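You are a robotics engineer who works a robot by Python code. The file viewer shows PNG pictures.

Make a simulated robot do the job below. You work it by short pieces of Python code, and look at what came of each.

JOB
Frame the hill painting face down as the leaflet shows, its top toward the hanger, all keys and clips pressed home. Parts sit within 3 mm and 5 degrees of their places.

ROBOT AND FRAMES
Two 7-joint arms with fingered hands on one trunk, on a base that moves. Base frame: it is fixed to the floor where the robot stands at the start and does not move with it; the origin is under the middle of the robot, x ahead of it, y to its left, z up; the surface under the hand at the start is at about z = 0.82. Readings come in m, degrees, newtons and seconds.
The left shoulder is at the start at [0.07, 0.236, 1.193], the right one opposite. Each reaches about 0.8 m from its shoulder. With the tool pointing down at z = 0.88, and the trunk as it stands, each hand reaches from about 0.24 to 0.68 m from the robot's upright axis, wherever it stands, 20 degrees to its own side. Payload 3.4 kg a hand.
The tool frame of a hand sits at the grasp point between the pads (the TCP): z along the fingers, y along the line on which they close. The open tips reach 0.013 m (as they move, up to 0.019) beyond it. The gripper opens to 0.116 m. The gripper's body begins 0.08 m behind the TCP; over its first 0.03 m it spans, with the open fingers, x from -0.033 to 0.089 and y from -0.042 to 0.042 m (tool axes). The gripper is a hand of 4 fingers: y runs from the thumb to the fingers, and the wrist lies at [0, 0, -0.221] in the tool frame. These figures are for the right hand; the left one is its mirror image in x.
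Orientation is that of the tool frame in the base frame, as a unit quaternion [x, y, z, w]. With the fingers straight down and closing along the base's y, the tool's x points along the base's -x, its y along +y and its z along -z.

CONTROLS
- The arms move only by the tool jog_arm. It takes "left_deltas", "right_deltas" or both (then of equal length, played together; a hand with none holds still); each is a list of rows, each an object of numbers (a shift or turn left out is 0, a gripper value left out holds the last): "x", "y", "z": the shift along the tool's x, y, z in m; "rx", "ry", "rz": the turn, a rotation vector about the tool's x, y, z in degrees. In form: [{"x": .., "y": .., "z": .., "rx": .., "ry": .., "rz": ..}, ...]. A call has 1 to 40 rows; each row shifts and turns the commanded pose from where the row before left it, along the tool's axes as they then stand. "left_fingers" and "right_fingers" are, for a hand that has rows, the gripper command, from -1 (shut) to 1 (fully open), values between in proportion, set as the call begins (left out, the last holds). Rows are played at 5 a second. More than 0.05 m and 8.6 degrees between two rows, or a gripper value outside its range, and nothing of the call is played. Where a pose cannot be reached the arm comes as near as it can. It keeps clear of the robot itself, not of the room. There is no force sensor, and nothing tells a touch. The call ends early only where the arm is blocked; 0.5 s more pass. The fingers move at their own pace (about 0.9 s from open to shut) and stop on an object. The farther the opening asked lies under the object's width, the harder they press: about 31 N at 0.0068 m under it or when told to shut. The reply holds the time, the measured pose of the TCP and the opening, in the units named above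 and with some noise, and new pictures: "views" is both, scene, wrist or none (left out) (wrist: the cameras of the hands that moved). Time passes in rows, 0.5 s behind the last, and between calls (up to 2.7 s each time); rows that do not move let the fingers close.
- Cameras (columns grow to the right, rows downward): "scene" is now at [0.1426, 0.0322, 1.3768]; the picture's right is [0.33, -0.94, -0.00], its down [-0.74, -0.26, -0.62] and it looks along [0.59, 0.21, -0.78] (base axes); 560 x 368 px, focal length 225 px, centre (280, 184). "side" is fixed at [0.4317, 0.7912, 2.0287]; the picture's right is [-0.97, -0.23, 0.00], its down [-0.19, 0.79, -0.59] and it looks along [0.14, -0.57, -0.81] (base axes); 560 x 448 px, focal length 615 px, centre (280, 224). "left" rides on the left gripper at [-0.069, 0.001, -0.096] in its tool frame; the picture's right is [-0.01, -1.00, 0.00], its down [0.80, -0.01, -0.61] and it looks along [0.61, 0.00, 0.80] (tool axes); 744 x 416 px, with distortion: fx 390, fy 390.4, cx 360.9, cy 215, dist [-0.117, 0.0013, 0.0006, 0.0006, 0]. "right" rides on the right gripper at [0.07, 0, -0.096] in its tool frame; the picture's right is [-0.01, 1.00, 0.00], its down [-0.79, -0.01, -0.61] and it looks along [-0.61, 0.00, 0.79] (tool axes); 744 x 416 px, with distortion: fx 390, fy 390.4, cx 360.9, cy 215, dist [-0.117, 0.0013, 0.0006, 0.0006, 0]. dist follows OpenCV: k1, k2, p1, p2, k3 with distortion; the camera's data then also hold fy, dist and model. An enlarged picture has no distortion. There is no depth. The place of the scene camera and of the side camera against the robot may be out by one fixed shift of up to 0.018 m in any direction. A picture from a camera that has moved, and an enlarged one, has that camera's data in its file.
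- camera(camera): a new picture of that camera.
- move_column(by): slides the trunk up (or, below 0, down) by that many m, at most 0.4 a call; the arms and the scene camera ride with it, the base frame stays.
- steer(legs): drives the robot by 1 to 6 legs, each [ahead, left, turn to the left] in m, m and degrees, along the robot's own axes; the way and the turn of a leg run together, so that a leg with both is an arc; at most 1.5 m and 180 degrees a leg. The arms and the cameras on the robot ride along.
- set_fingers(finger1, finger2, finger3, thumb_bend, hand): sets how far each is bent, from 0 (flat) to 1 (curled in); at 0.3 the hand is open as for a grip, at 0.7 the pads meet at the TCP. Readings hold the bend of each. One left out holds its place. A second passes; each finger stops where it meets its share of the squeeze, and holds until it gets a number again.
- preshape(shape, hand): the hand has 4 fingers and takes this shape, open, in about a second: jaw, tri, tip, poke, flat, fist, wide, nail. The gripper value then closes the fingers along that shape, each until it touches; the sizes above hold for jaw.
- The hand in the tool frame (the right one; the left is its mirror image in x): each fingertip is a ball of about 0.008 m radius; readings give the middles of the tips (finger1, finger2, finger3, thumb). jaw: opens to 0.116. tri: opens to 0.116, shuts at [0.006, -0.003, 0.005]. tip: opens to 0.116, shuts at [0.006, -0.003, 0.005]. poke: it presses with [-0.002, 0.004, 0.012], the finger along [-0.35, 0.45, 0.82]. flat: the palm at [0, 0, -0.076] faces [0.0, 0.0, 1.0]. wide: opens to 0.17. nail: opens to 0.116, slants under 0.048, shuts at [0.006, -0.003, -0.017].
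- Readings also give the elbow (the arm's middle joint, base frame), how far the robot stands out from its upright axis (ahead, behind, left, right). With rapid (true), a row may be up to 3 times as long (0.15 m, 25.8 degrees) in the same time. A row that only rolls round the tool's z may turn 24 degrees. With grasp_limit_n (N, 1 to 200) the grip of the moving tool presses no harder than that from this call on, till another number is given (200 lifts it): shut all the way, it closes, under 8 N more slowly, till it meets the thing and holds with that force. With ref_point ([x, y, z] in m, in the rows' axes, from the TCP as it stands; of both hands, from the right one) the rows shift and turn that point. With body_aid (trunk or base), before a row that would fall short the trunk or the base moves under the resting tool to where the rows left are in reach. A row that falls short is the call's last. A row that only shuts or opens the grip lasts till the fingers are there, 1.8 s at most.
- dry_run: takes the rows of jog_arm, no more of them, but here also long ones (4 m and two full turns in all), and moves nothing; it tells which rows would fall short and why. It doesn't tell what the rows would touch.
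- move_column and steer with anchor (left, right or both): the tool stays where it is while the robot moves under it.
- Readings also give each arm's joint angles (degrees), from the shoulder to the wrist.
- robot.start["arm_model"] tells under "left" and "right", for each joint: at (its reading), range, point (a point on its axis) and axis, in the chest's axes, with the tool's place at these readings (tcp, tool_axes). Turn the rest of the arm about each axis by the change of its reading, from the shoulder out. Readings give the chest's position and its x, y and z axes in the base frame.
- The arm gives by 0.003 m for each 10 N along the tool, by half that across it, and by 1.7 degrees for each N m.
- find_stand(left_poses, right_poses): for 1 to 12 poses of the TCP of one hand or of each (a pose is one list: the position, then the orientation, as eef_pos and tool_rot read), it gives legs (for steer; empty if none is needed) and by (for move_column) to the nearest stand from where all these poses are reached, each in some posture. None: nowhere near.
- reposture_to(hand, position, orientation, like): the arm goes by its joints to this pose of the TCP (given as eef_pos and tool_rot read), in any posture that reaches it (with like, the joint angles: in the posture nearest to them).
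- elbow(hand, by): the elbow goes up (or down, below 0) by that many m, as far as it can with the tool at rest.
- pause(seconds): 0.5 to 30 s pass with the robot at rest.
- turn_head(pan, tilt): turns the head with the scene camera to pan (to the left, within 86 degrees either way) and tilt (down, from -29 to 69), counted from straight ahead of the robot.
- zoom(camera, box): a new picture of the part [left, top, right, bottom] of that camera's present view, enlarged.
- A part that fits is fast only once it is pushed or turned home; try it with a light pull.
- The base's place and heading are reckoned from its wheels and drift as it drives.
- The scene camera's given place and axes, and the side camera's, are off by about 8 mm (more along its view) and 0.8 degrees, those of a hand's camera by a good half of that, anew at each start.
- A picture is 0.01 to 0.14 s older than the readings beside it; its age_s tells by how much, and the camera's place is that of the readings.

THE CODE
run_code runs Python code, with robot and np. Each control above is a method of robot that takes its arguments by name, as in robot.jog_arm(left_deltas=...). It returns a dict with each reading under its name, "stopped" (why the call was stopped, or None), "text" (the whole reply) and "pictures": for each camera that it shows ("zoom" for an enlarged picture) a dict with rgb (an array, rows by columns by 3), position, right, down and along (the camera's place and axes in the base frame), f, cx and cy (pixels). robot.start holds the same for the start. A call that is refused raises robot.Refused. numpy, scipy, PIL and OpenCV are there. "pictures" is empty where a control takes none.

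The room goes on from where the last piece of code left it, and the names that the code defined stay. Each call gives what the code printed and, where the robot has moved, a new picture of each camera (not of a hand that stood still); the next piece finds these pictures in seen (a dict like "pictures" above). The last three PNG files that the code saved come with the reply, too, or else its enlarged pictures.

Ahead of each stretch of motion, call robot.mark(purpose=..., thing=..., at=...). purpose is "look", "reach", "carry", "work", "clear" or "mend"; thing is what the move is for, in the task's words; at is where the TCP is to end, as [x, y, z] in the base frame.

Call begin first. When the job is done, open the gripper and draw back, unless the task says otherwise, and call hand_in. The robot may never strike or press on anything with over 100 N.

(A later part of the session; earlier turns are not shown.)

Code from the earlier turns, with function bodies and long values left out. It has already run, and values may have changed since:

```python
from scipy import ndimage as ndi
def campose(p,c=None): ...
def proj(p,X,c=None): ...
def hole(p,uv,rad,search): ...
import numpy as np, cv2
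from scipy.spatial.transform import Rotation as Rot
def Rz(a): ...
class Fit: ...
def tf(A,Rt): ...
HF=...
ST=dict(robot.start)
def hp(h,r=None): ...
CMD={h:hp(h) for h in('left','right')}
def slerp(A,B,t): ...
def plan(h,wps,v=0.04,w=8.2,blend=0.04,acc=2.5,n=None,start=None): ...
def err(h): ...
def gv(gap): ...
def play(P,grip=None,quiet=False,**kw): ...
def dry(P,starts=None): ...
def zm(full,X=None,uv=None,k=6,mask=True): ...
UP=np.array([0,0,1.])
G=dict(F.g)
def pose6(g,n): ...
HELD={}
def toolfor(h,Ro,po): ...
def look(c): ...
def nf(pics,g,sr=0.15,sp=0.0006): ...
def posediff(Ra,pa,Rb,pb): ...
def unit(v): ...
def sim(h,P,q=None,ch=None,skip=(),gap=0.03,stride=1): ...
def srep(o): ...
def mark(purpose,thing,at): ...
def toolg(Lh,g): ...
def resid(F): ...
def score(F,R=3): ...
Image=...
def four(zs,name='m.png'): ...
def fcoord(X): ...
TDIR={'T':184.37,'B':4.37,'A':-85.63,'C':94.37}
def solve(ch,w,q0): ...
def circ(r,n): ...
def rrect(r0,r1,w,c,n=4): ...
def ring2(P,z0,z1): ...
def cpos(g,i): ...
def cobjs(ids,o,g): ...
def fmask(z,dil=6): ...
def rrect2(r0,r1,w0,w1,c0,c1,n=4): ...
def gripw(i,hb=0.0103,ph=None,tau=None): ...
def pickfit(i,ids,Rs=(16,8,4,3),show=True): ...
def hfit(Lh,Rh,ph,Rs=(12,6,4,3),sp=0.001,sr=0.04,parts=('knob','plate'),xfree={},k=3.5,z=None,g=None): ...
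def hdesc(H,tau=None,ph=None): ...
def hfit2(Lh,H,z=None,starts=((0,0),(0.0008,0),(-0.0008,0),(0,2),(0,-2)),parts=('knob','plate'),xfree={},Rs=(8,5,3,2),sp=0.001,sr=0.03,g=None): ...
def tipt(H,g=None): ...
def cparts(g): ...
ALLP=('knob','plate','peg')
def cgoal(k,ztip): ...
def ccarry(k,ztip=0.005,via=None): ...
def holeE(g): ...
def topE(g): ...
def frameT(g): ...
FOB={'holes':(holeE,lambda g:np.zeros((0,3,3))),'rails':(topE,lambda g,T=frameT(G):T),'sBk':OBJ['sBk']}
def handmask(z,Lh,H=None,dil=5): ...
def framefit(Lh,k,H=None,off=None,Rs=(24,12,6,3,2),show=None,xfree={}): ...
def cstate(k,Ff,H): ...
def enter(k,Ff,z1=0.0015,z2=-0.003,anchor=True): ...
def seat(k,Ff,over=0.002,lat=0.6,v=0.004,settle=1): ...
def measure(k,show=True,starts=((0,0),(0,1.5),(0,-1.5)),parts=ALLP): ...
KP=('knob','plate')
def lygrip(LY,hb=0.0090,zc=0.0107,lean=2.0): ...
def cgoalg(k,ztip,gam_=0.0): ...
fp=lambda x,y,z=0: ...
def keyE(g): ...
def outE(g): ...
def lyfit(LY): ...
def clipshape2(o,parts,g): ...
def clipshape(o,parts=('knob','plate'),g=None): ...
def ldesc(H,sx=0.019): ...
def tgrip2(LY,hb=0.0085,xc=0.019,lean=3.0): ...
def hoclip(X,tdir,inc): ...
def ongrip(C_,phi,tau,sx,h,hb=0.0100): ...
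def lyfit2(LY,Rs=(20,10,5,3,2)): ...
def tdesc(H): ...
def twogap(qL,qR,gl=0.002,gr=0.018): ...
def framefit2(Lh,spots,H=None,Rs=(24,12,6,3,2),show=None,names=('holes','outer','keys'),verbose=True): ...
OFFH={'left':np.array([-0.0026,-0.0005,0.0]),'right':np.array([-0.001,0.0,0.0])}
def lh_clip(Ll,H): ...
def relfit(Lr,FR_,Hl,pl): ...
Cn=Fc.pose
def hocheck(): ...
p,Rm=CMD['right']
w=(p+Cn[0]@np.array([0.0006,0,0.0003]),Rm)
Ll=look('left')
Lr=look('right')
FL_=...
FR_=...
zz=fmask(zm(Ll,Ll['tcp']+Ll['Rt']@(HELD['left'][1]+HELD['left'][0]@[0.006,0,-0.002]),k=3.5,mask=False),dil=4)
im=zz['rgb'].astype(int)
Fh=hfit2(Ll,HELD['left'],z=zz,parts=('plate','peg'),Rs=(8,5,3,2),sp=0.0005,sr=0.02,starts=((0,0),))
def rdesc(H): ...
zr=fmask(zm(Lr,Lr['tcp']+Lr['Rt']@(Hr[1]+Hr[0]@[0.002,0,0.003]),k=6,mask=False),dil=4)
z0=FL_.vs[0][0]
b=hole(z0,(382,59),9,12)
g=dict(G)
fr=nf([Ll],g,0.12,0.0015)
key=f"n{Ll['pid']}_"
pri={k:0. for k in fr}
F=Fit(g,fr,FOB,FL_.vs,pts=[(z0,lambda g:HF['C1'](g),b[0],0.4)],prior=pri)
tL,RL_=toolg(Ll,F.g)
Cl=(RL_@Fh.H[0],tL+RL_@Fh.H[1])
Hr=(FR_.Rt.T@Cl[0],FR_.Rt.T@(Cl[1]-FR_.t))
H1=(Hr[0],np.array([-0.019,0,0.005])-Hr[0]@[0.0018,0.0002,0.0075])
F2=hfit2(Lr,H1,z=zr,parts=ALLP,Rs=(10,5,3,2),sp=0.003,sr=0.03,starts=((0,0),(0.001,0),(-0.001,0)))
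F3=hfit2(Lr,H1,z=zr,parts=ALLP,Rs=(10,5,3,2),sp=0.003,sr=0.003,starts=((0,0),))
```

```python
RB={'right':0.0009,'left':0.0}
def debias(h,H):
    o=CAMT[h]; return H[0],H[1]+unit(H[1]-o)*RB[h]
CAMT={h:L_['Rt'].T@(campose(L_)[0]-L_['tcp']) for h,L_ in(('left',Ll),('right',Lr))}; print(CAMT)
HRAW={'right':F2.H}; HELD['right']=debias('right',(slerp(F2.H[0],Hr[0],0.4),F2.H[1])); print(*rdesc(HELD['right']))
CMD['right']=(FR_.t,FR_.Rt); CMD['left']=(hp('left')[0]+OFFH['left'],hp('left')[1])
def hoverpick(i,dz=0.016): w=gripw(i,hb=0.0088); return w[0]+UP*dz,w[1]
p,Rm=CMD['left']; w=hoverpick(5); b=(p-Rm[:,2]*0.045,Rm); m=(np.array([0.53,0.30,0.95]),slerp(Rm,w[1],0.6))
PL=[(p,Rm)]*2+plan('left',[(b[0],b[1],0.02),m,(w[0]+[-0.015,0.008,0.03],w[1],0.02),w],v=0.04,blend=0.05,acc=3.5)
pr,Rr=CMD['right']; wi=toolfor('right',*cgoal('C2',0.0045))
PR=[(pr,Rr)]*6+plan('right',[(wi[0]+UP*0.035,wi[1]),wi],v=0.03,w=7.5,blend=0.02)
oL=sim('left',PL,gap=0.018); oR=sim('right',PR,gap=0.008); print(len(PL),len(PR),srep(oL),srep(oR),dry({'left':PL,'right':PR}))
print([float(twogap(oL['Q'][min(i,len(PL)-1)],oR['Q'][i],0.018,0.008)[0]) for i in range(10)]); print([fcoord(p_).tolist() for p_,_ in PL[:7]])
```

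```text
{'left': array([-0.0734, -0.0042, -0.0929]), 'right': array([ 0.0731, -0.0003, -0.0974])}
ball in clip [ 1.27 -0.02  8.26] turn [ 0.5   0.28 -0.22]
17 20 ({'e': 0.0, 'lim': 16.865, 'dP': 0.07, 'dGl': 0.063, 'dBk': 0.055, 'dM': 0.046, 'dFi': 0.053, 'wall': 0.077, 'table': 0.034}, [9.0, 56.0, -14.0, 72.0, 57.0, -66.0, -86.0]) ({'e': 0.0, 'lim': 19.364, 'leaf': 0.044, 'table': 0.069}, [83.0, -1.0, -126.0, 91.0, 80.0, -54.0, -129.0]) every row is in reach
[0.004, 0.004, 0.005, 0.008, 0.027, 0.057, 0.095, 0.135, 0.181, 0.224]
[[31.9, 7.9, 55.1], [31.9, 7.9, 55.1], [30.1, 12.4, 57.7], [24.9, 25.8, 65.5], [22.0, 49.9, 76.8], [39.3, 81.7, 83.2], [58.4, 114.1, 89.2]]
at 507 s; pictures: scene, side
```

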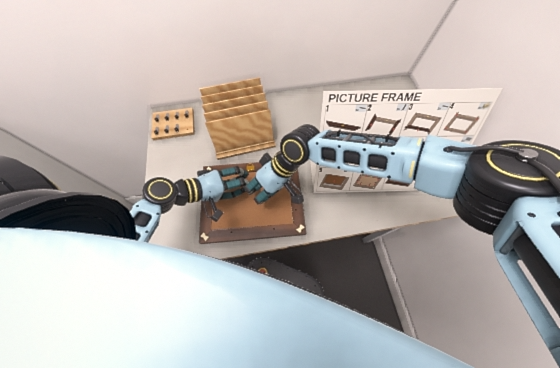

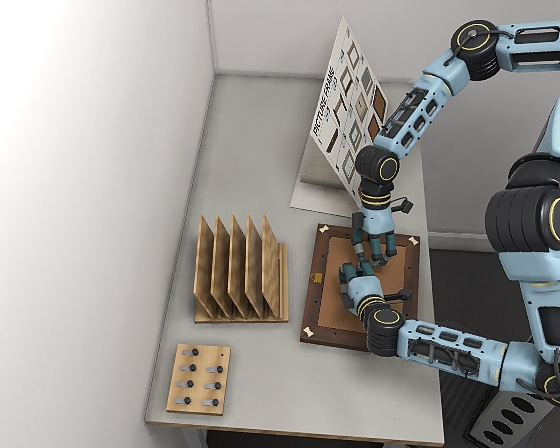

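```python
mark('carry','clip',wi[0])
play({'left':PL,'right':PR+[PR[-1]]*2},{'left':gv(0.018)},quiet=True); print(err('left'),err('right'),ST['right_fingertips'],ST['right_joint angles'],ST['time_s'])
def holespots(k):
    n=k[0]; sib=n+('1' if k[1]=='2' else '2'); X0=HF[k](G); a=unit(HF[sib](G)-X0); out=-Rz(np.radians(TDIR[n]))[:,0]; d=0.056 if n in 'AC' else 0.074
    return [(X0+out*0.008,4),(HF[sib](G)+out*0.005,3.5),(X0+a*0.04+out*0.016-UP*0.008,3.5),(X0-a*d+out*0.004,3.5),(X0-a*0.03+out*0.02-UP*0.008,3.5),(X0-a*(d+0.005)-out*0.07,3)]
def measure(h,k,show=True,parts=ALLP,Rs=(12,7,4,3,2),starts=((0,0),(0.001,0),(-0.001,0))):
    Lh=look(h); H=HRAW[h]
    z=fmask(zm(Lh,Lh['tcp']+Lh['Rt']@(H[1]+H[0]@([0.002,0,0.002] if h=='right' else [0.007,0,0.002])),k=5.5 if h=='right' else 4,mask=False),dil=4)
    Fh=hfit2(Lh,H,z=z,parts=parts,starts=starts,Rs=Rs,sp=0.001,sr=0.02); HRAW[h]=Fh.H; Ff=framefit2(Lh,holespots(k),Fh.H,Rs=(20,10,5,3,2)); Ff.H=debias(h,Fh.H); Ff.Fh=Fh; Ff.h=h
    Ro,po=Ff.Rt@Ff.H[0],Ff.t+Ff.Rt@Ff.H[1]; Rg=Rz(np.radians(TDIR[k[0]])); Ff.tip=Rg.T@(po-Ro[:,2]*G['cGl']-HF[k](G))*1000; Ff.C=(Ro,po)
    print('  tip (in,side,up)',Ff.tip.round(2),'plate',(Rg.T@(po-HF[k](G))*1000).round(2),'roll,pitch,yaw',np.degrees(Rot.from_matrix(Rg.T@Ro).as_rotvec()).round(2),'| ball in clip',(Ff.H[0].T@(np.array([-0.019,0,0.005])-Ff.H[1])*1000).round(2),'fit',[round(f_.sc) for f_ in Fh.all])
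    if show: four([np.array(Fh.draw(Fh.z,['H'],scale=1))]+[np.array(Ff.draw(z_,['holes','rails','keys'],scale=1)) for z_,_ in Ff.vs[:int(show)]])
    return Ff
Ff=measure('right','C2',show=5)
```

```text
(array([2.6763, 1.739 , 0.2589]), array([ 0.2317,  0.465 , -0.1403])) (array([ 3.4705, -1.6237, -0.8706]), array([ 0.0359, -0.0298,  0.1934])) [[0.0189, 0.0064, 0.0037], [-0.0186, 0.0118, 0.0049], [-0.0189, -0.0112, 0.0046], [0.0193, -0.0063, 0.004]] [83.0, -0.9, -126.2, 91.2, 79.7, -53.9, -129.0] 512.4
right true-cmd [ 0.03 -1.46 -0.18] [-0.16 -0.04 -0.05] true-read [-3.44  0.17  0.69] [-0.2  -0.01 -0.25] [('h', 11, 0.33), ('h', 16, 0.48), ('o', 34, 0.11), ('o', 36, 0.18), ('o', 1, 2.66), ('k', 2, 0.43), ('h', 9, 0.5), ('o', 6, 1.81), ('k', 1, 0.03), ('h', 10, 0.16), ('o', 17, 0.06)] sd [0.13, 0.1, 0.19]
  tip (in,side,up) [-1.45  0.1   3.74] plate [-1.32  0.07 12.8 ] roll,pitch,yaw [ 0.18  0.85 -1.42] | ball in clip [1.   0.03 8.81] fit [63, 63, 63]
at 512 s; pictures: scene, right, left, side, t.png, m.png
```

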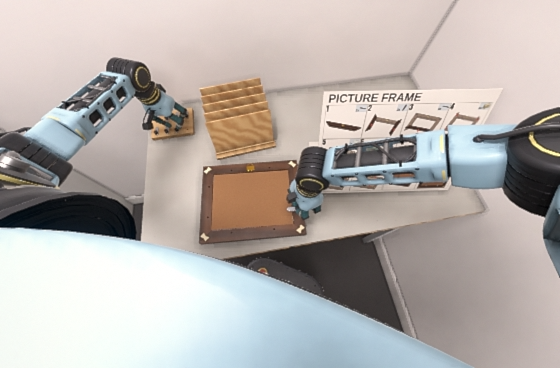

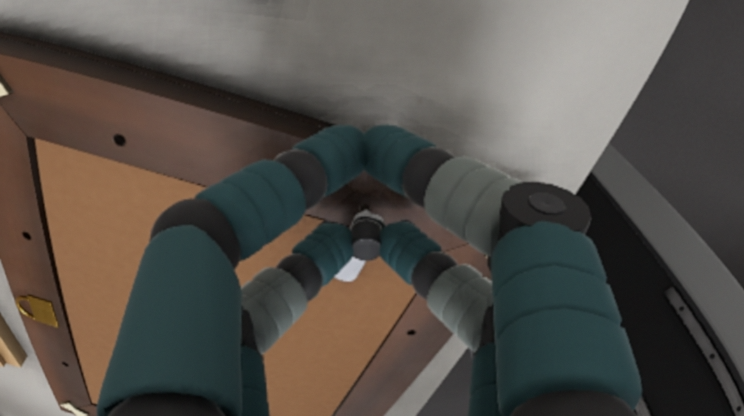

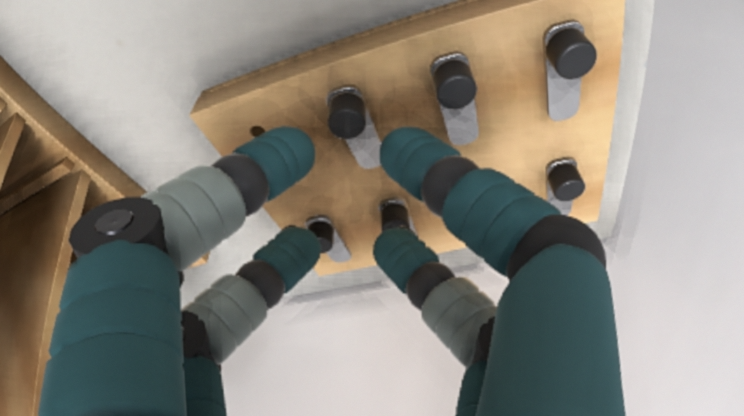

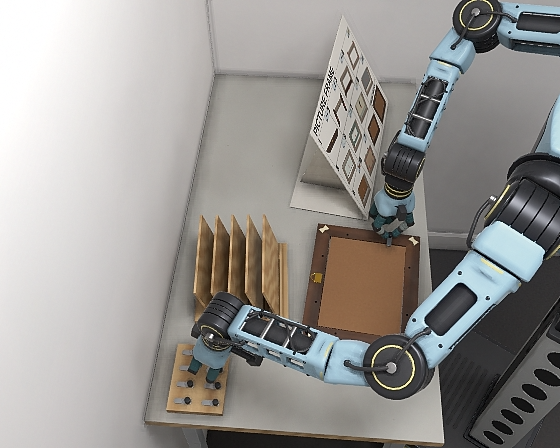

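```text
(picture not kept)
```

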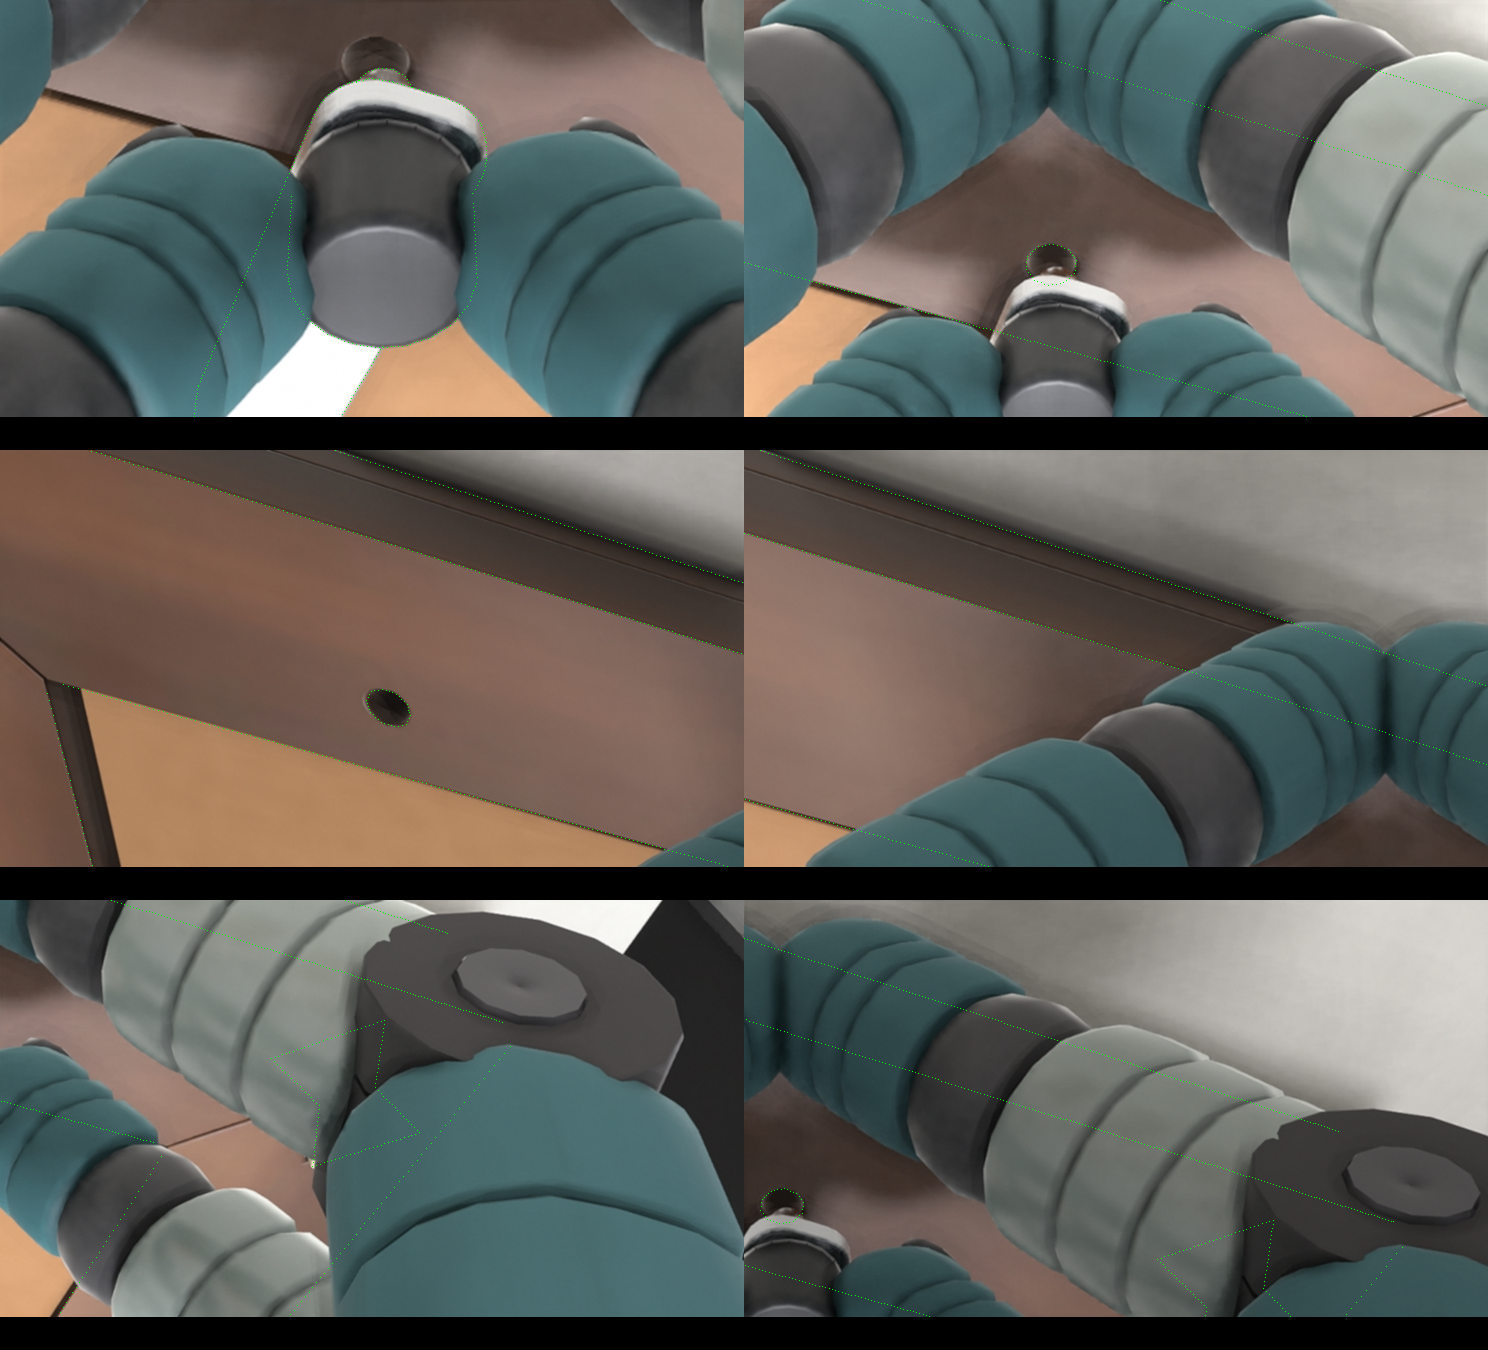

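```python
def jointfit(Ff,k,side=True,show=True):
    Lh=Ff.Lh; R0,p0=Ff.C; g=dict(Ff.gN); g.update(HR0=R0,Hrx=0.,Hry=0.,Hrz=0.,Hpx=p0[0],Hpy=p0[1],Hpz=p0[2]); o=Fit(g,{},{},[]).pic(Ff.Fh.z,g)['position']
    z2=fmask(zm(Lh,p0+R0@[0.02,0,0]+Lh['tcp']-Ff.t,k=5.5,mask=False),dil=4); ob={}; sh=clipshape(R0.T@(o-p0),ALLP); ob['H']=(lambda g:tf(sh[0](g),pose6(g,'H')),lambda g:tf(sh[1](g),pose6(g,'H'))); vs=[(Ff.Fh.z,['H']),(z2,['H'])]
    if side:
        D=look('side'); zs=fmask(zm(D,p0,mask=False),dil=2); s2=clipshape(R0.T@(campose(zs)[0]-p0),KP)
        def E2(g): e=s2[0](g); return tf(e,pose6(g,'H'))
        ob['S']=(E2,ob['H'][1]); vs.append((zs,['S']))
    F=Fit(g,{'Hrx':0.03,'Hry':0.03,'Hrz':0.03,'Hpx':0.003,'Hpy':0.003,'Hpz':0.003},ob,vs); F.run((6,4,3,2),step=4); Ro,po=pose6(F.g,'H'); Rg=Rz(np.radians(TDIR[k[0]]))
    F.tip=Rg.T@(po-Ro[:,2]*G['cGl']-HF[k](G))*1000; F.C=(Ro,po); print('  joint tip',F.tip.round(2),'rpy',np.degrees(Rot.from_matrix(Rg.T@Ro).as_rotvec()).round(2),resid(F),[round(float(F.sd[a])*1000,2) for a in('Hpx','Hpy','Hpz')])
    if show:
        ims=[np.array(F.draw(z2,['H'],scale=1))]
        if side: u,v=proj(zs,po+Ro[:,0]*0.008)[0]*4; ims.append(np.array(F.draw(zs,['S'],scale=4))[int(v-210):int(v+210),int(u-370):int(u+370)])
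        four(ims)
    return F
J0=jointfit(Ff,'C2',side=False,show=False); J1=jointfit(Ff,'C2')
```

```text
joint tip [-2.02 -0.01  4.23] rpy [ 0.28  1.59 -1.18] [('ri', 'H', 105, 0.29), ('ri', 'H', 68, 0.3)] [0.07, 0.14, 0.17]
  joint tip [-1.97  0.    4.18] rpy [ 0.24  1.57 -1.17] [('ri', 'H', 105, 0.29), ('ri', 'H', 68, 0.31), ('si', 'S', 23, 0.55)] [0.07, 0.14, 0.16]
at 512 s; pictures: t.png, m.png
```

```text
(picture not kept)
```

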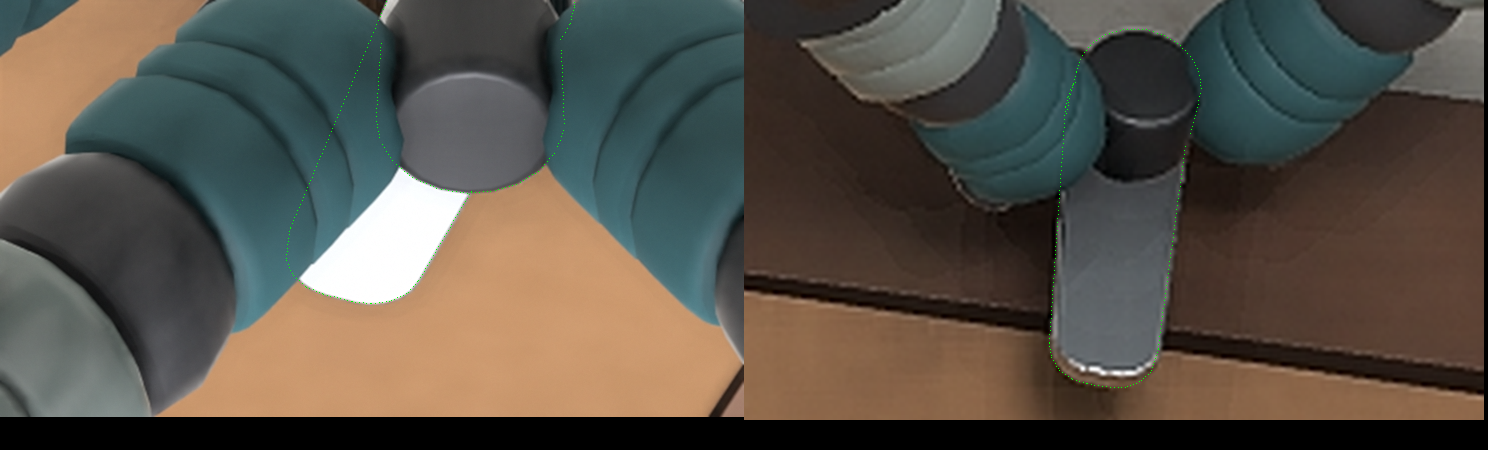

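```python
def sidecheck(Ff,C):
    R0,p0=C; o=Fit(Ff.gN,{},{},[]).pic(Ff.Fh.z,Ff.gN)['position']; d=unit(p0-o); zs=fmask(zm(look('side'),p0,mask=False),dil=2); s2=clipshape(R0.T@(campose(zs)[0]-p0),KP); out=[]
    for r0 in(-0.001,0,0.001):
        F=Fit({**G,'rng':r0},{'rng':0.002},{'S':(lambda g:tf(s2[0](g),(R0,p0+d*g['rng'])),lambda g:tf(s2[1](g),(R0,p0+d*g['rng'])))},[(zs,['S'])],prior={'rng':0}); F.run((4,3,2),step=3); out.append((round(F.g['rng']*1000,2),round(score(F),1)))
    return out
print(sidecheck(Ff,J0.C))
```

```text
[(0.94, np.float64(13.5)), (0.94, np.float64(13.5)), (0.94, np.float64(13.5))]
at 512 s; pictures: t.png
```

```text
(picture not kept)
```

```python
R0,p0=J0.C; o=Fit(Ff.gN,{},{},[]).pic(Ff.Fh.z,Ff.gN)['position']; d=unit(p0-o); D=look('side'); zs=zm(D,p0,mask=False); s2=clipshape(R0.T@(campose(zs)[0]-p0),KP); ims=[]
acc=np.mean([zm(D,p0,mask=False)['rgb'].astype(float) for _ in range(4)],0); zs['rgb']=(255*(acc/255)**0.7).astype(np.uint8)
for r0 in(0,0.00094):
    F=Fit(G,{},{'S':(lambda g:tf(s2[0](g),(R0,p0+d*r0)),lambda g:tf(s2[1](g),(R0,p0+d*r0))),**FOB},[]); u,v=proj(zs,p0+R0[:,0]*0.007)[0]*8; ims.append(np.array(F.draw(zs,['S','rails'],scale=8))[int(v-500):int(v+500),int(u-350):int(u+350)])
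Image.fromarray(np.concatenate(ims,1)).save('a.png')
```

```text
at 512 s; pictures: t.png, a.png
```

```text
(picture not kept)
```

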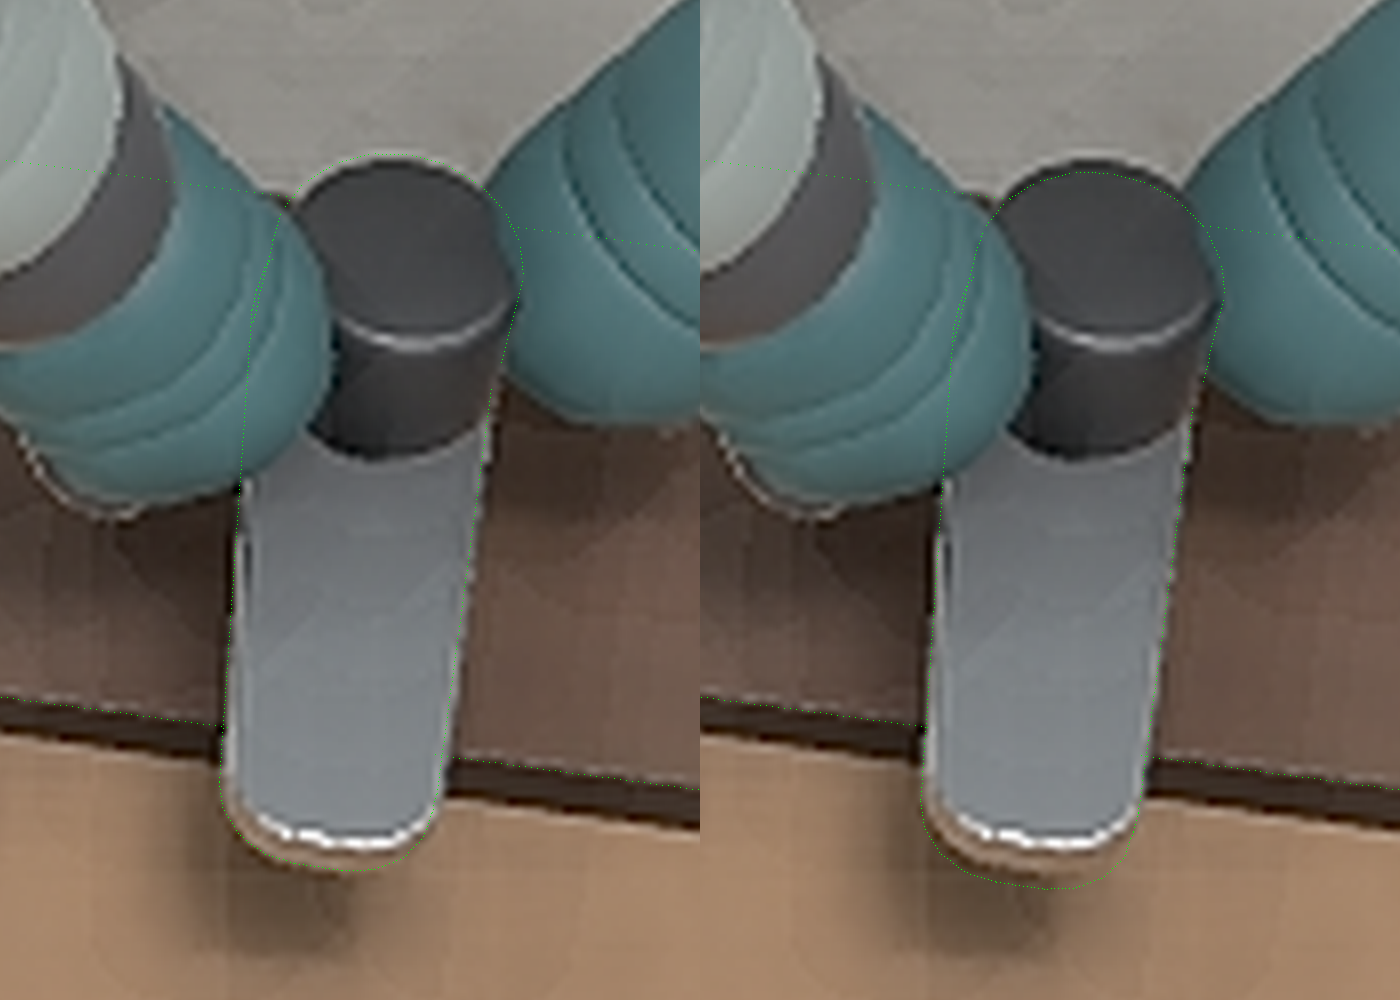

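```python
RB['right']=0.00015
def hfit3(Lh,H,parts=ALLP,starts=((0,0),(0.001,0),(-0.001,0)),Rs=(12,7,4,3,2),sp=0.0015,sr=0.02):
    R0,p0=Lh['Rt']@H[0],Lh['tcp']+Lh['Rt']@H[1]; o=campose(Lh)[0]; out=[]
    zs=[fmask(zm(Lh,p0+R0@c,k=5.5,mask=False),dil=4) for c in([0.0,0,0.002],[0.021,0,0.002])]
    sh=clipshape(R0.T@(o-p0),parts); ob={'H':(lambda g:tf(sh[0](g),pose6(g,'H')),lambda g:tf(sh[1](g),pose6(g,'H')))}; dn=campose(Lh)[1][:,1]
    for d,_ in starts:
        gg=dict(G); p1=p0+dn*d*0.7; gg.update(HR0=R0,Hrx=0.,Hry=0.,Hrz=0.,Hpx=p1[0],Hpy=p1[1],Hpz=p1[2])
        F=Fit(gg,{'Hrx':sr,'Hry':sr,'Hrz':sr,'Hpx':sp,'Hpy':sp,'Hpz':sp},ob,[(z,['H']) for z in zs],prior=dict(Hpx=p0[0],Hpy=p0[1],Hpz=p0[2])); F.run(Rs,step=5); F.sc=score(F); Ro,po=pose6(F.g,'H')
        F.z,F.z2=zs; F.H=(Lh['Rt'].T@Ro,Lh['Rt'].T@(po-Lh['tcp'])); out.append(F)
    out.sort(key=lambda F:-F.sc); out[0].all=out; return out[0]
def measure(h,k,show=True,parts=ALLP,Rs=(14,8,4,3,2),H=None):
    Lh=look(h); Fh=hfit3(Lh,H or HRAW[h],parts=parts,Rs=Rs); HRAW[h]=Fh.H; Ff=framefit2(Lh,holespots(k),Fh.H,Rs=(20,10,5,3,2),verbose=False); Ff.H=debias(h,Fh.H); Ff.Fh=Fh; Ff.h=h
    Ro,po=Ff.Rt@Ff.H[0],Ff.t+Ff.Rt@Ff.H[1]; Rg=Rz(np.radians(TDIR[k[0]])); Ff.tip=Rg.T@(po-Ro[:,2]*G['cGl']-HF[k](G))*1000; Ff.C=(Ro,po); Ff.rpy=np.degrees(Rot.from_matrix(Rg.T@Ro).as_rotvec())
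    print('  tip (in,side,up)',Ff.tip.round(2),'plate',(Rg.T@(po-HF[k](G))*1000).round(2),'rpy',Ff.rpy.round(2),'| ball in clip',(Ff.H[0].T@(np.array([-0.019,0,0.005])-Ff.H[1])*1000).round(2),'fit',[round(f_.sc) for f_ in Fh.all])
    if show: four([np.array(Fh.draw(z_,['H'],scale=1)) for z_ in(Fh.z,Fh.z2)]+[np.array(Ff.draw(z_,['holes','rails','keys'],scale=1)) for z_,_ in Ff.vs[:2]])
    return Ff
def step(h,k,Ff,ztip,gain=1.0,rot=(0,0,0),latfirst=True,settle=2):
    """move the commanded pose so that the measured tip comes over the hole's middle at height ztip; rot = share of roll, pitch, yaw to take out"""
    p,Rm=CMD[h]; Rg=Rz(np.radians(TDIR[k[0]])); tipT=tipt(Ff.H); dR=Rot.from_rotvec(-Rg@np.radians(Ff.rpy*np.array(rot))).as_matrix(); R2=dR@Rm; lat=-Rg@(Ff.tip*[1,1,0])/1000*gain; dz=ztip-Ff.tip[2]/1000
    f=lambda a,b,Rr:(p+Rm@tipT+lat*a+UP*dz*b-Rr@tipT,Rr); fr0=np.clip((Ff.tip[2]/1000-0.0015)/max(-dz,1e-6),0,0.6) if dz<0 else 1
    P=([f(0.6,fr0*0.5,slerp(Rm,R2,0.6)),f(1,fr0,R2)] if latfirst else [])+[f(1,(1+fr0)/2,R2),f(1,1,R2)]; play({h:P+[P[-1]]*settle},quiet=True); print('step',(lat*1000).round(2),round(dz*1000,2),ST[h+'_fingertips'],ST['time_s'])
HRAW['right']=(Ff.Rt.T@J0.C[0],Ff.Rt.T@(J0.C[1]-Ff.t)); Ff=measure('right','C2',show=False)
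CMD['right']=(Ff.t,Ff.Rt); step('right','C2',Ff,-0.0013,rot=(0,0.6,1)); Ff=measure('right','C2')
```

```text
right true-cmd [ 0.02 -1.46 -0.19] [-0.15 -0.05 -0.05] true-read [-3.45  0.17  0.68] [-0.19 -0.02 -0.25]  sd [0.15, 0.1, 0.19]
  tip (in,side,up) [-1.98 -0.    4.21] plate [-1.74 -0.03 13.27] rpy [ 0.18  1.51 -1.2 ] | ball in clip [1.33 0.14 8.36] fit [95, 95, 94]
step [-0.15  1.97  0.  ] -5.51 [[0.0189, 0.0064, 0.0037], [-0.0186, 0.0118, 0.0049], [-0.0189, -0.0112, 0.0046], [0.0193, -0.0063, 0.004]] 513.7
right true-cmd [-0.04  0.1  -0.47] [0.09 0.17 0.3 ] true-read [-3.73 -0.74  0.45] [-0.09  0.12 -0.09]  sd [0.26, 0.1, 0.2]
  tip (in,side,up) [ 0.11  0.16 -1.76] plate [0.2  0.13 7.31] rpy [0.22 0.54 0.33] | ball in clip [1.31 0.12 8.39] fit [96, 96, 96]
at 514 s; pictures: scene, right, side, t.png, m.png
```

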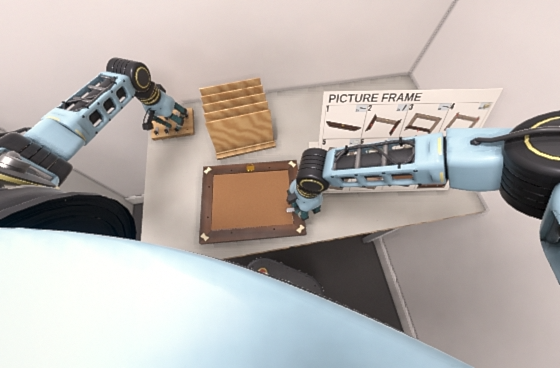

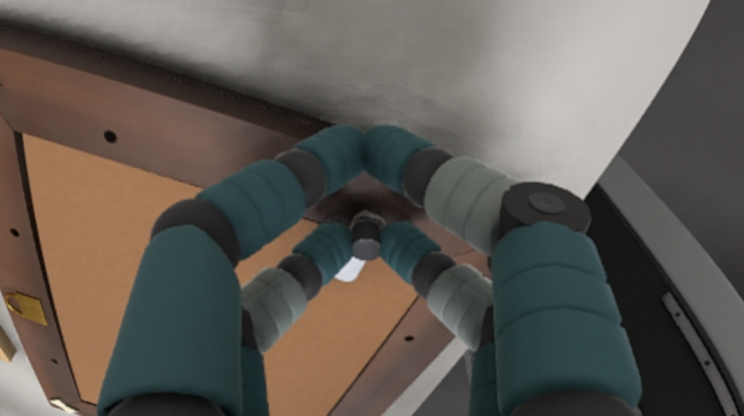

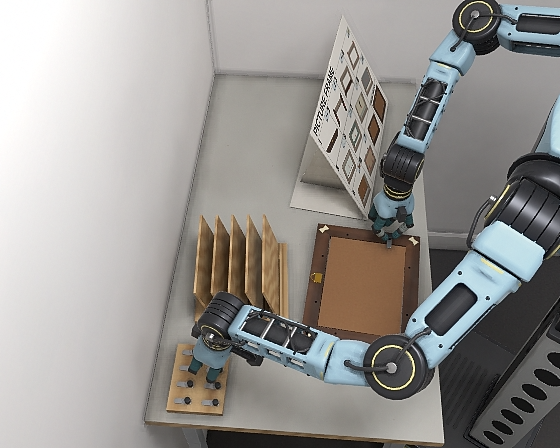

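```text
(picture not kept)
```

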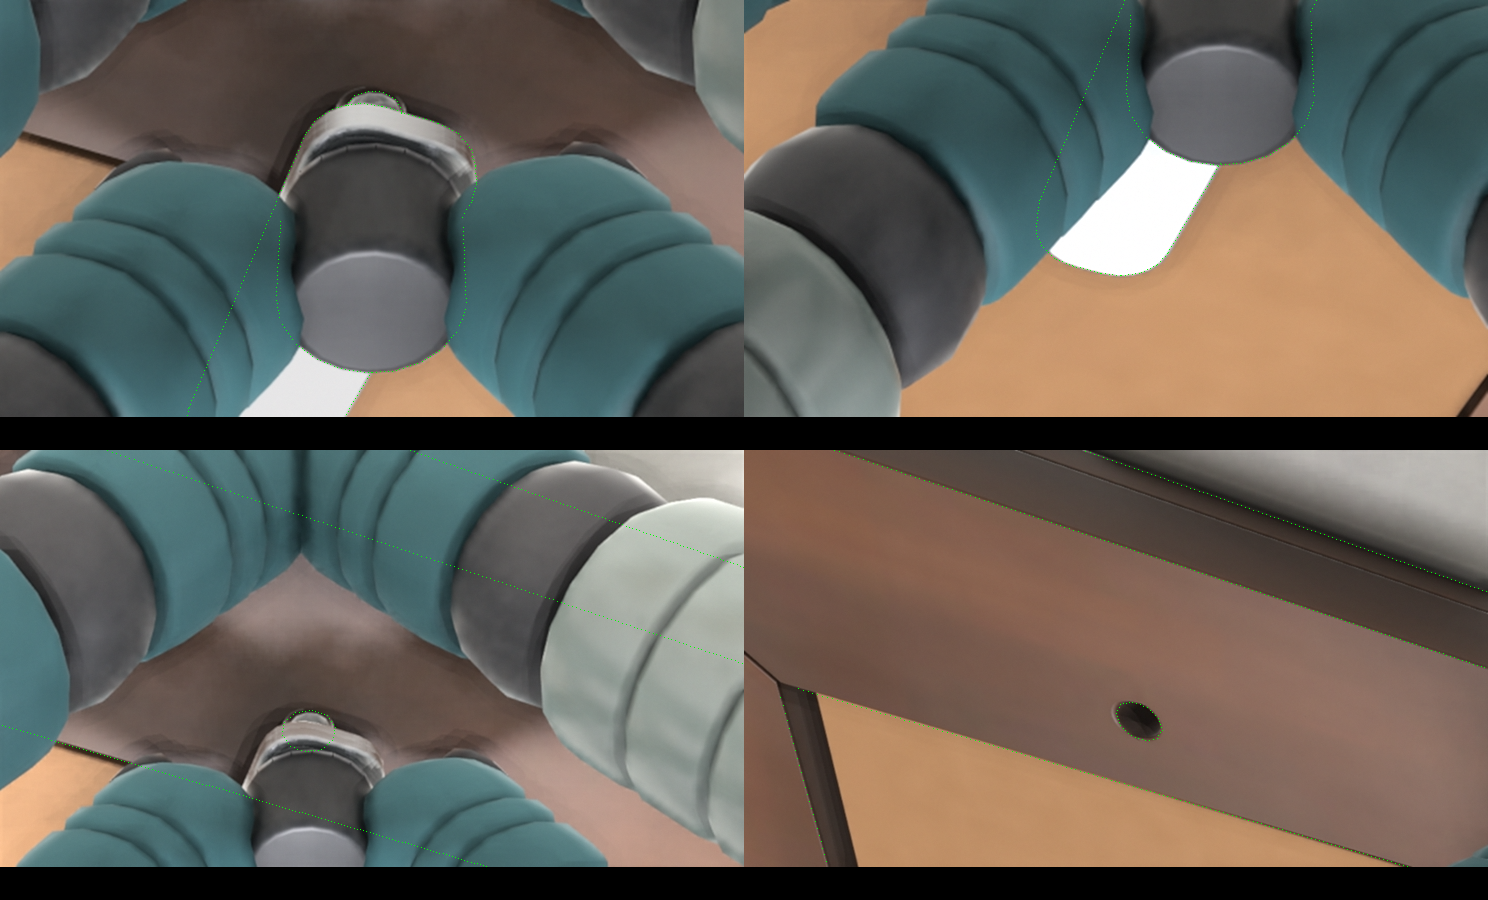

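```python
import inspect
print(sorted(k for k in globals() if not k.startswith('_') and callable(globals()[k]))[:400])
print({k:(np.round(v,4) if not isinstance(v,str) else v) for k,v in ST.items() if k.startswith('right') })
print(CMD['right'], CMD['left'])
Ff=measure('right','C2')
```

```text
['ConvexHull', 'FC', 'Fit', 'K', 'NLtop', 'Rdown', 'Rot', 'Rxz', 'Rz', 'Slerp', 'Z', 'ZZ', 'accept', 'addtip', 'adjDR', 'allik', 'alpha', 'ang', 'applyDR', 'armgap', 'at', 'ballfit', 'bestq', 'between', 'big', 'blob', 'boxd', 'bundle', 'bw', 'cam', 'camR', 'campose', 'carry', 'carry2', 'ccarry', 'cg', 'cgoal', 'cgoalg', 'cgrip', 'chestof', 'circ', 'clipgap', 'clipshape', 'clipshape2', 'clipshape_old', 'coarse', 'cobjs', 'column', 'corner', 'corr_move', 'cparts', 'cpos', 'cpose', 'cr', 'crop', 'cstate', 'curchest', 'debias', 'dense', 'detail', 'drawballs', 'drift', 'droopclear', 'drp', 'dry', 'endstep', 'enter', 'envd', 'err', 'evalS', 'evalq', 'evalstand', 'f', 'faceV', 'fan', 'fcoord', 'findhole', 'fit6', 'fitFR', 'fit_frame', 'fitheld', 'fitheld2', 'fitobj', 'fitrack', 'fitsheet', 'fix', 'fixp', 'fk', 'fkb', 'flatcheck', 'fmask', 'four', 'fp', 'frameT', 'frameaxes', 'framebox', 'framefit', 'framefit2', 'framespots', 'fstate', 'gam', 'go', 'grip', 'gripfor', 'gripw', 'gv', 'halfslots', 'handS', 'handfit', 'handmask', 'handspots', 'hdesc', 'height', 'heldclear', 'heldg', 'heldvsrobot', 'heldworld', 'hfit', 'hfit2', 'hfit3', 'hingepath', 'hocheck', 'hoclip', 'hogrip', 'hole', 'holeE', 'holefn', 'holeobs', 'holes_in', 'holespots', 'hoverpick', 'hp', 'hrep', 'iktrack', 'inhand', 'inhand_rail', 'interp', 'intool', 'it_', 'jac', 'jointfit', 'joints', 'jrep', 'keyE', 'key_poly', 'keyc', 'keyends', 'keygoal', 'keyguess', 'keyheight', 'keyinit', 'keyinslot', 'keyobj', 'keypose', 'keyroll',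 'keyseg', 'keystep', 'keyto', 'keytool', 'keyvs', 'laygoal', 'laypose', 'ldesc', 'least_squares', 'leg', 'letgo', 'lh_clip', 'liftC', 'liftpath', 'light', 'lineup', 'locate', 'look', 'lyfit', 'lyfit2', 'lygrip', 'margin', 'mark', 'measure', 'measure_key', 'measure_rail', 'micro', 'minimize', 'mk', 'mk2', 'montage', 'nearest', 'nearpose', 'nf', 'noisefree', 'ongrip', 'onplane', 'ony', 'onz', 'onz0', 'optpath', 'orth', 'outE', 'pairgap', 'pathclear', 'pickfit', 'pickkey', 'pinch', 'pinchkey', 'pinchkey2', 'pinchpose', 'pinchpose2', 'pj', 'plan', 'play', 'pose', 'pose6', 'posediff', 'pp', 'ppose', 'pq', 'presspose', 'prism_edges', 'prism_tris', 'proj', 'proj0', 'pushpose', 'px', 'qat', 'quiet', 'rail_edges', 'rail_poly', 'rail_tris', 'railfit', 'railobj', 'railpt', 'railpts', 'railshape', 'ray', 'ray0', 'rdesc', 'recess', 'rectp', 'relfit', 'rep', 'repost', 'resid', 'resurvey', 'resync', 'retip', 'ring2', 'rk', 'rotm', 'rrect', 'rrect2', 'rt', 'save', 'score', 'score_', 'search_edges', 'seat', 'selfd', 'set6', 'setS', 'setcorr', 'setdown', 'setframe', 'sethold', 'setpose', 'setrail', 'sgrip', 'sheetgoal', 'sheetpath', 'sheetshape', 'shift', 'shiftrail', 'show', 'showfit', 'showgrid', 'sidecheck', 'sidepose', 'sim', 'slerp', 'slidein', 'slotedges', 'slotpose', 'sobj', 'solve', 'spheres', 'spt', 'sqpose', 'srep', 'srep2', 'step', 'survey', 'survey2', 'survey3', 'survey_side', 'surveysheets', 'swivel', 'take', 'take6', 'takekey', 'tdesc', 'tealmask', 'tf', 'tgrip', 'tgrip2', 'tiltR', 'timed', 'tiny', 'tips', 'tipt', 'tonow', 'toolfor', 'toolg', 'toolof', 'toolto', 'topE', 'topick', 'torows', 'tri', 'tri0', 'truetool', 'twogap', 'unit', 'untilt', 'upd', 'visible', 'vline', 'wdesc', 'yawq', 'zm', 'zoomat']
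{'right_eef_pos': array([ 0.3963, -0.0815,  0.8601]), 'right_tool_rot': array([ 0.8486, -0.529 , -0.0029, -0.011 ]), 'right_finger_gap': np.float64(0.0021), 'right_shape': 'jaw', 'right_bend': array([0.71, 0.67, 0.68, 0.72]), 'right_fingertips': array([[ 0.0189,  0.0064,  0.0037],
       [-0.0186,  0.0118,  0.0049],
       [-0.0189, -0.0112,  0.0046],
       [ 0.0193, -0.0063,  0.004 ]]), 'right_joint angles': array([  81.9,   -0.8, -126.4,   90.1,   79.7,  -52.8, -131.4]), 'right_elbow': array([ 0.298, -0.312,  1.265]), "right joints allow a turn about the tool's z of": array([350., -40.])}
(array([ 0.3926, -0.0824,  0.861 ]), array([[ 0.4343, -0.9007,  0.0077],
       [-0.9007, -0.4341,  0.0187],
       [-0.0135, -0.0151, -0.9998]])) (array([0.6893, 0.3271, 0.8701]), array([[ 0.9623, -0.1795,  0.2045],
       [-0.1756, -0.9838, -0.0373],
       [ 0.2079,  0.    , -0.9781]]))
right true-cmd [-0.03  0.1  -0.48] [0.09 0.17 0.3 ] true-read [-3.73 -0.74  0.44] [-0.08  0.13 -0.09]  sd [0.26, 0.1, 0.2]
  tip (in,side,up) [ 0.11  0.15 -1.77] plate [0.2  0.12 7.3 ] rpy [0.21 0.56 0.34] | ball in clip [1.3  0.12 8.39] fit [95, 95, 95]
at 514 s; pictures: t.png, m.png
```

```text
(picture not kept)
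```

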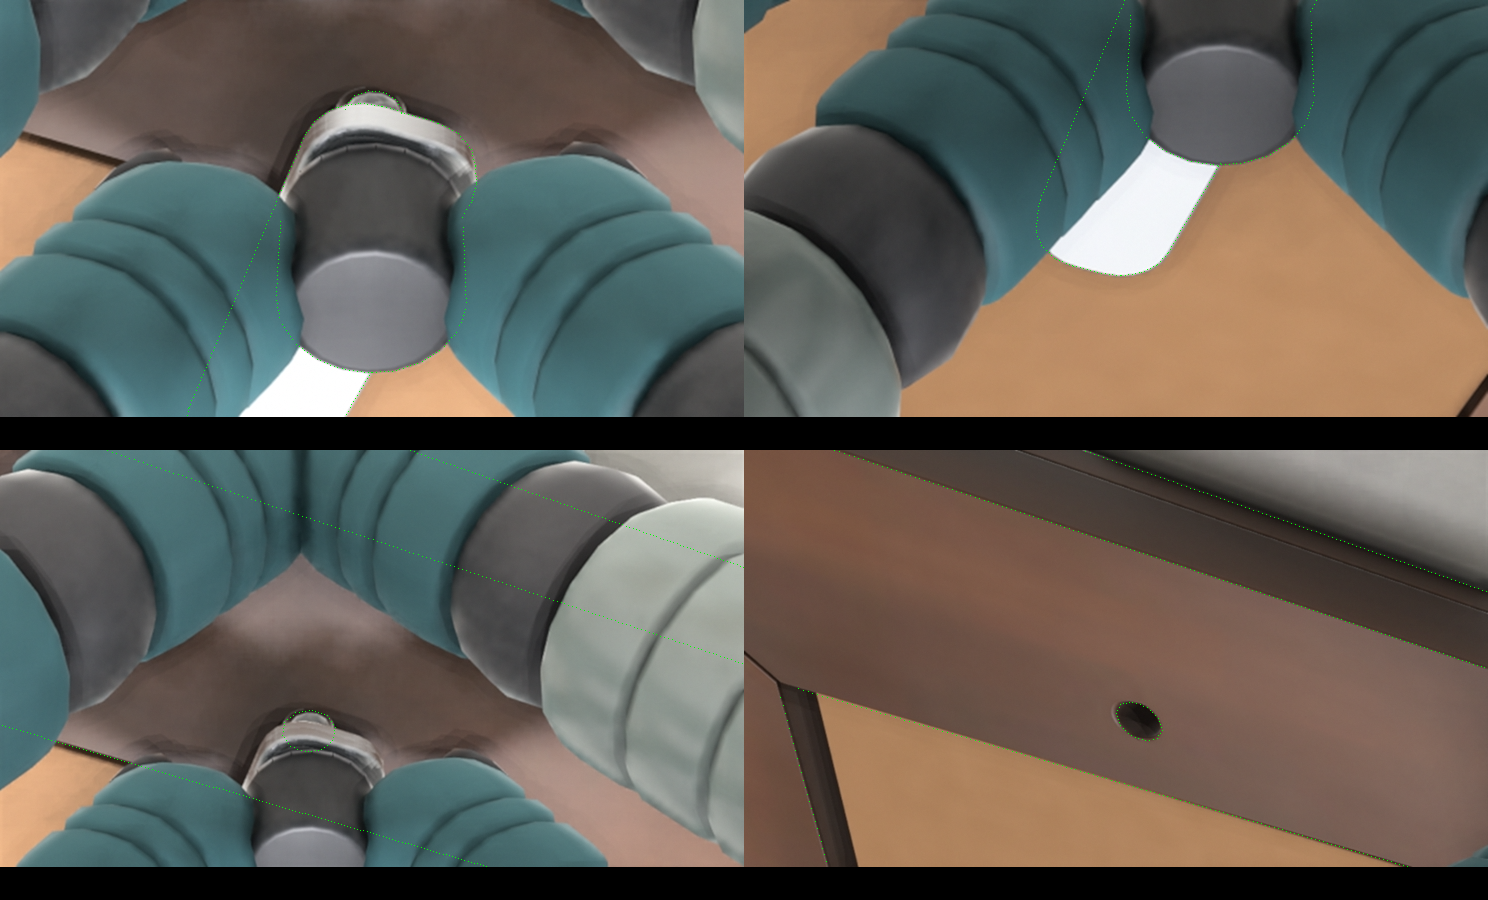

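```python
mark('carry','first clip into its hole on the right rail',CMD['right'][0]-UP*0.003)
step('right','C2',Ff,-0.0047,gain=0.5,latfirst=False)
Ff=measure('right','C2',parts=KP)
```

```text
step [ 0.08 -0.05  0.  ] -2.93 [[0.0189, 0.0064, 0.0037], [-0.0186, 0.0118, 0.0049], [-0.0189, -0.0112, 0.0046], [0.0193, -0.0063, 0.004]] 514.6
right true-cmd [ 0.3   0.6  -0.32] [0.03 0.2  0.33] true-read [-2.82 -0.8   0.57] [-0.08  0.25 -0.12]  sd [0.26, 0.1, 0.2]
  tip (in,side,up) [-0.12 -0.41 -4.43] plate [ 0.24 -0.4   4.63] rpy [-0.06  2.25  0.43] | ball in clip [1.43 0.16 8.32] fit [92, 92, 92]
at 515 s; pictures: scene, side, t.png, m.png
```

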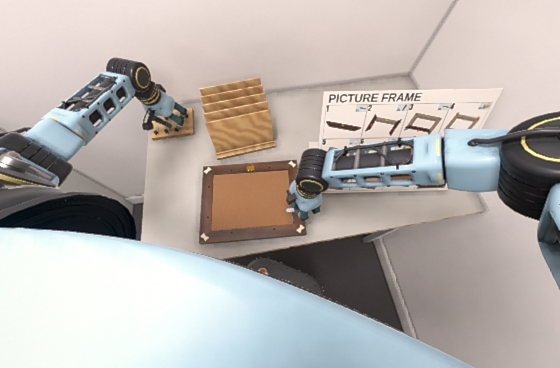

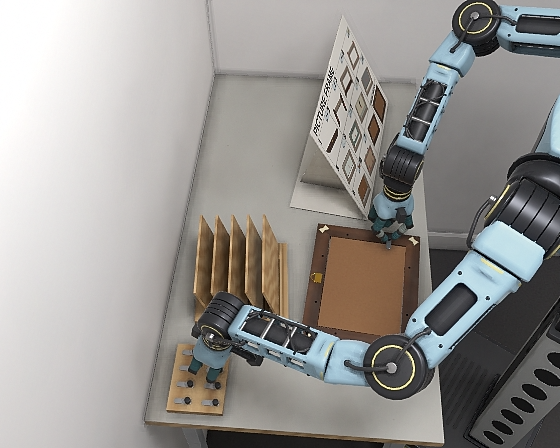

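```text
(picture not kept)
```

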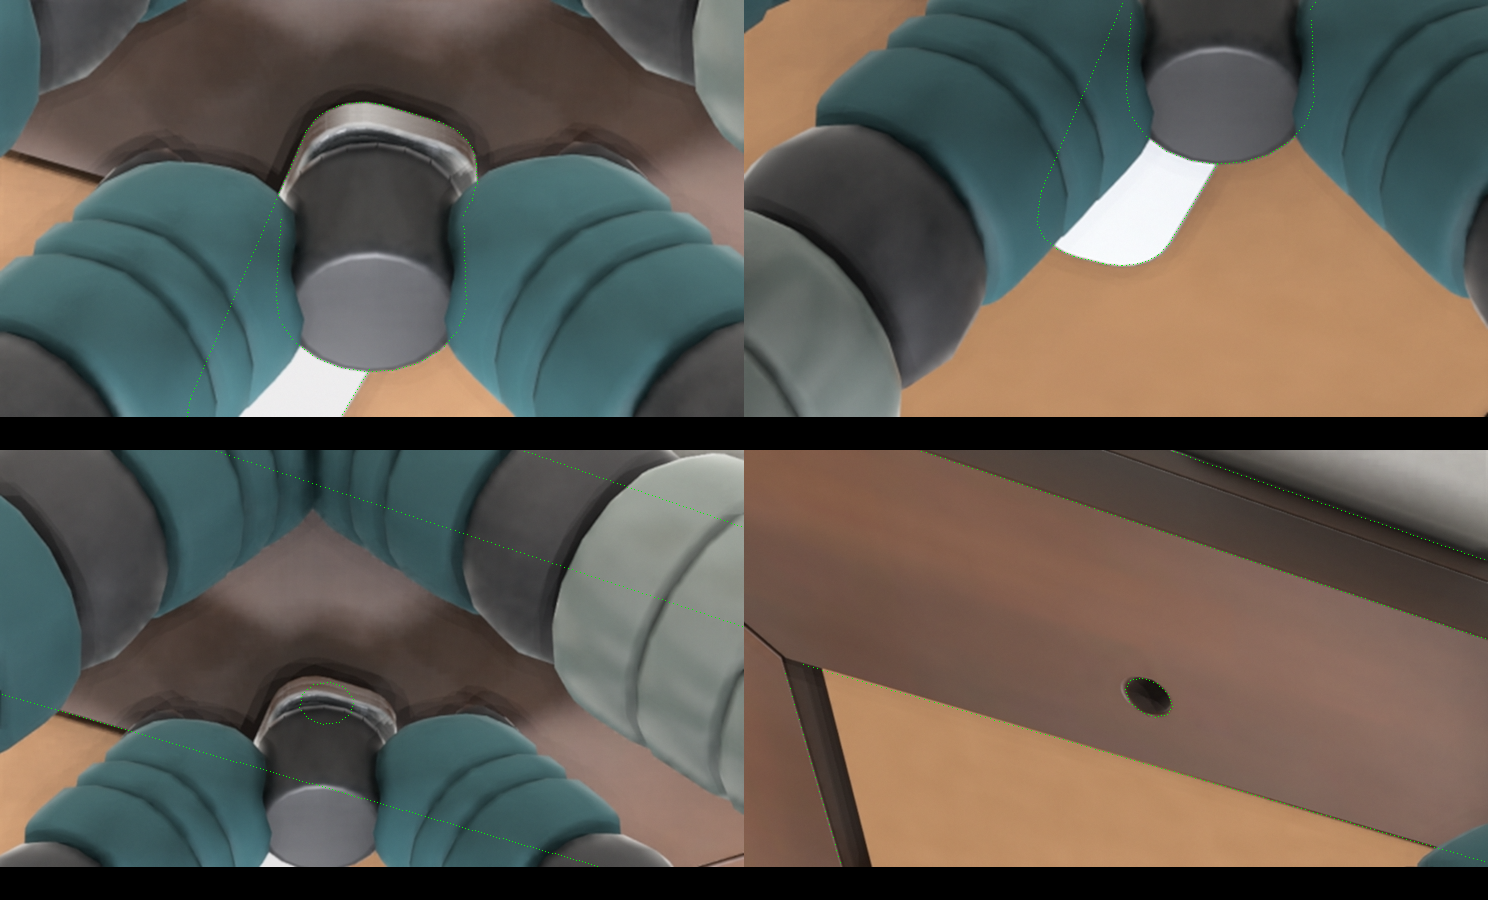

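```python
step('right','C2',Ff,-0.0067,gain=0.7,latfirst=False)
Ff=measure('right','C2',parts=KP)
```

```text
step [-0.29  0.06  0.  ] -2.27 [[0.0189, 0.0064, 0.0037], [-0.0186, 0.0118, 0.0049], [-0.0189, -0.0112, 0.0046], [0.0193, -0.0063, 0.004]] 515.5
right true-cmd [ 0.88  0.59 -0.76] [0.08 0.16 0.32] true-read [-3.24 -1.24  0.05] [-0.03  0.22 -0.13]  sd [0.25, 0.1, 0.2]
  tip (in,side,up) [-0.07 -0.59 -7.23] plate [ 0.24 -0.56  1.83] rpy [-0.19  1.99  0.68] | ball in clip [ 1.49 -0.    8.42] fit [92, 92, 81]
at 516 s; pictures: scene, side, t.png, m.png
```

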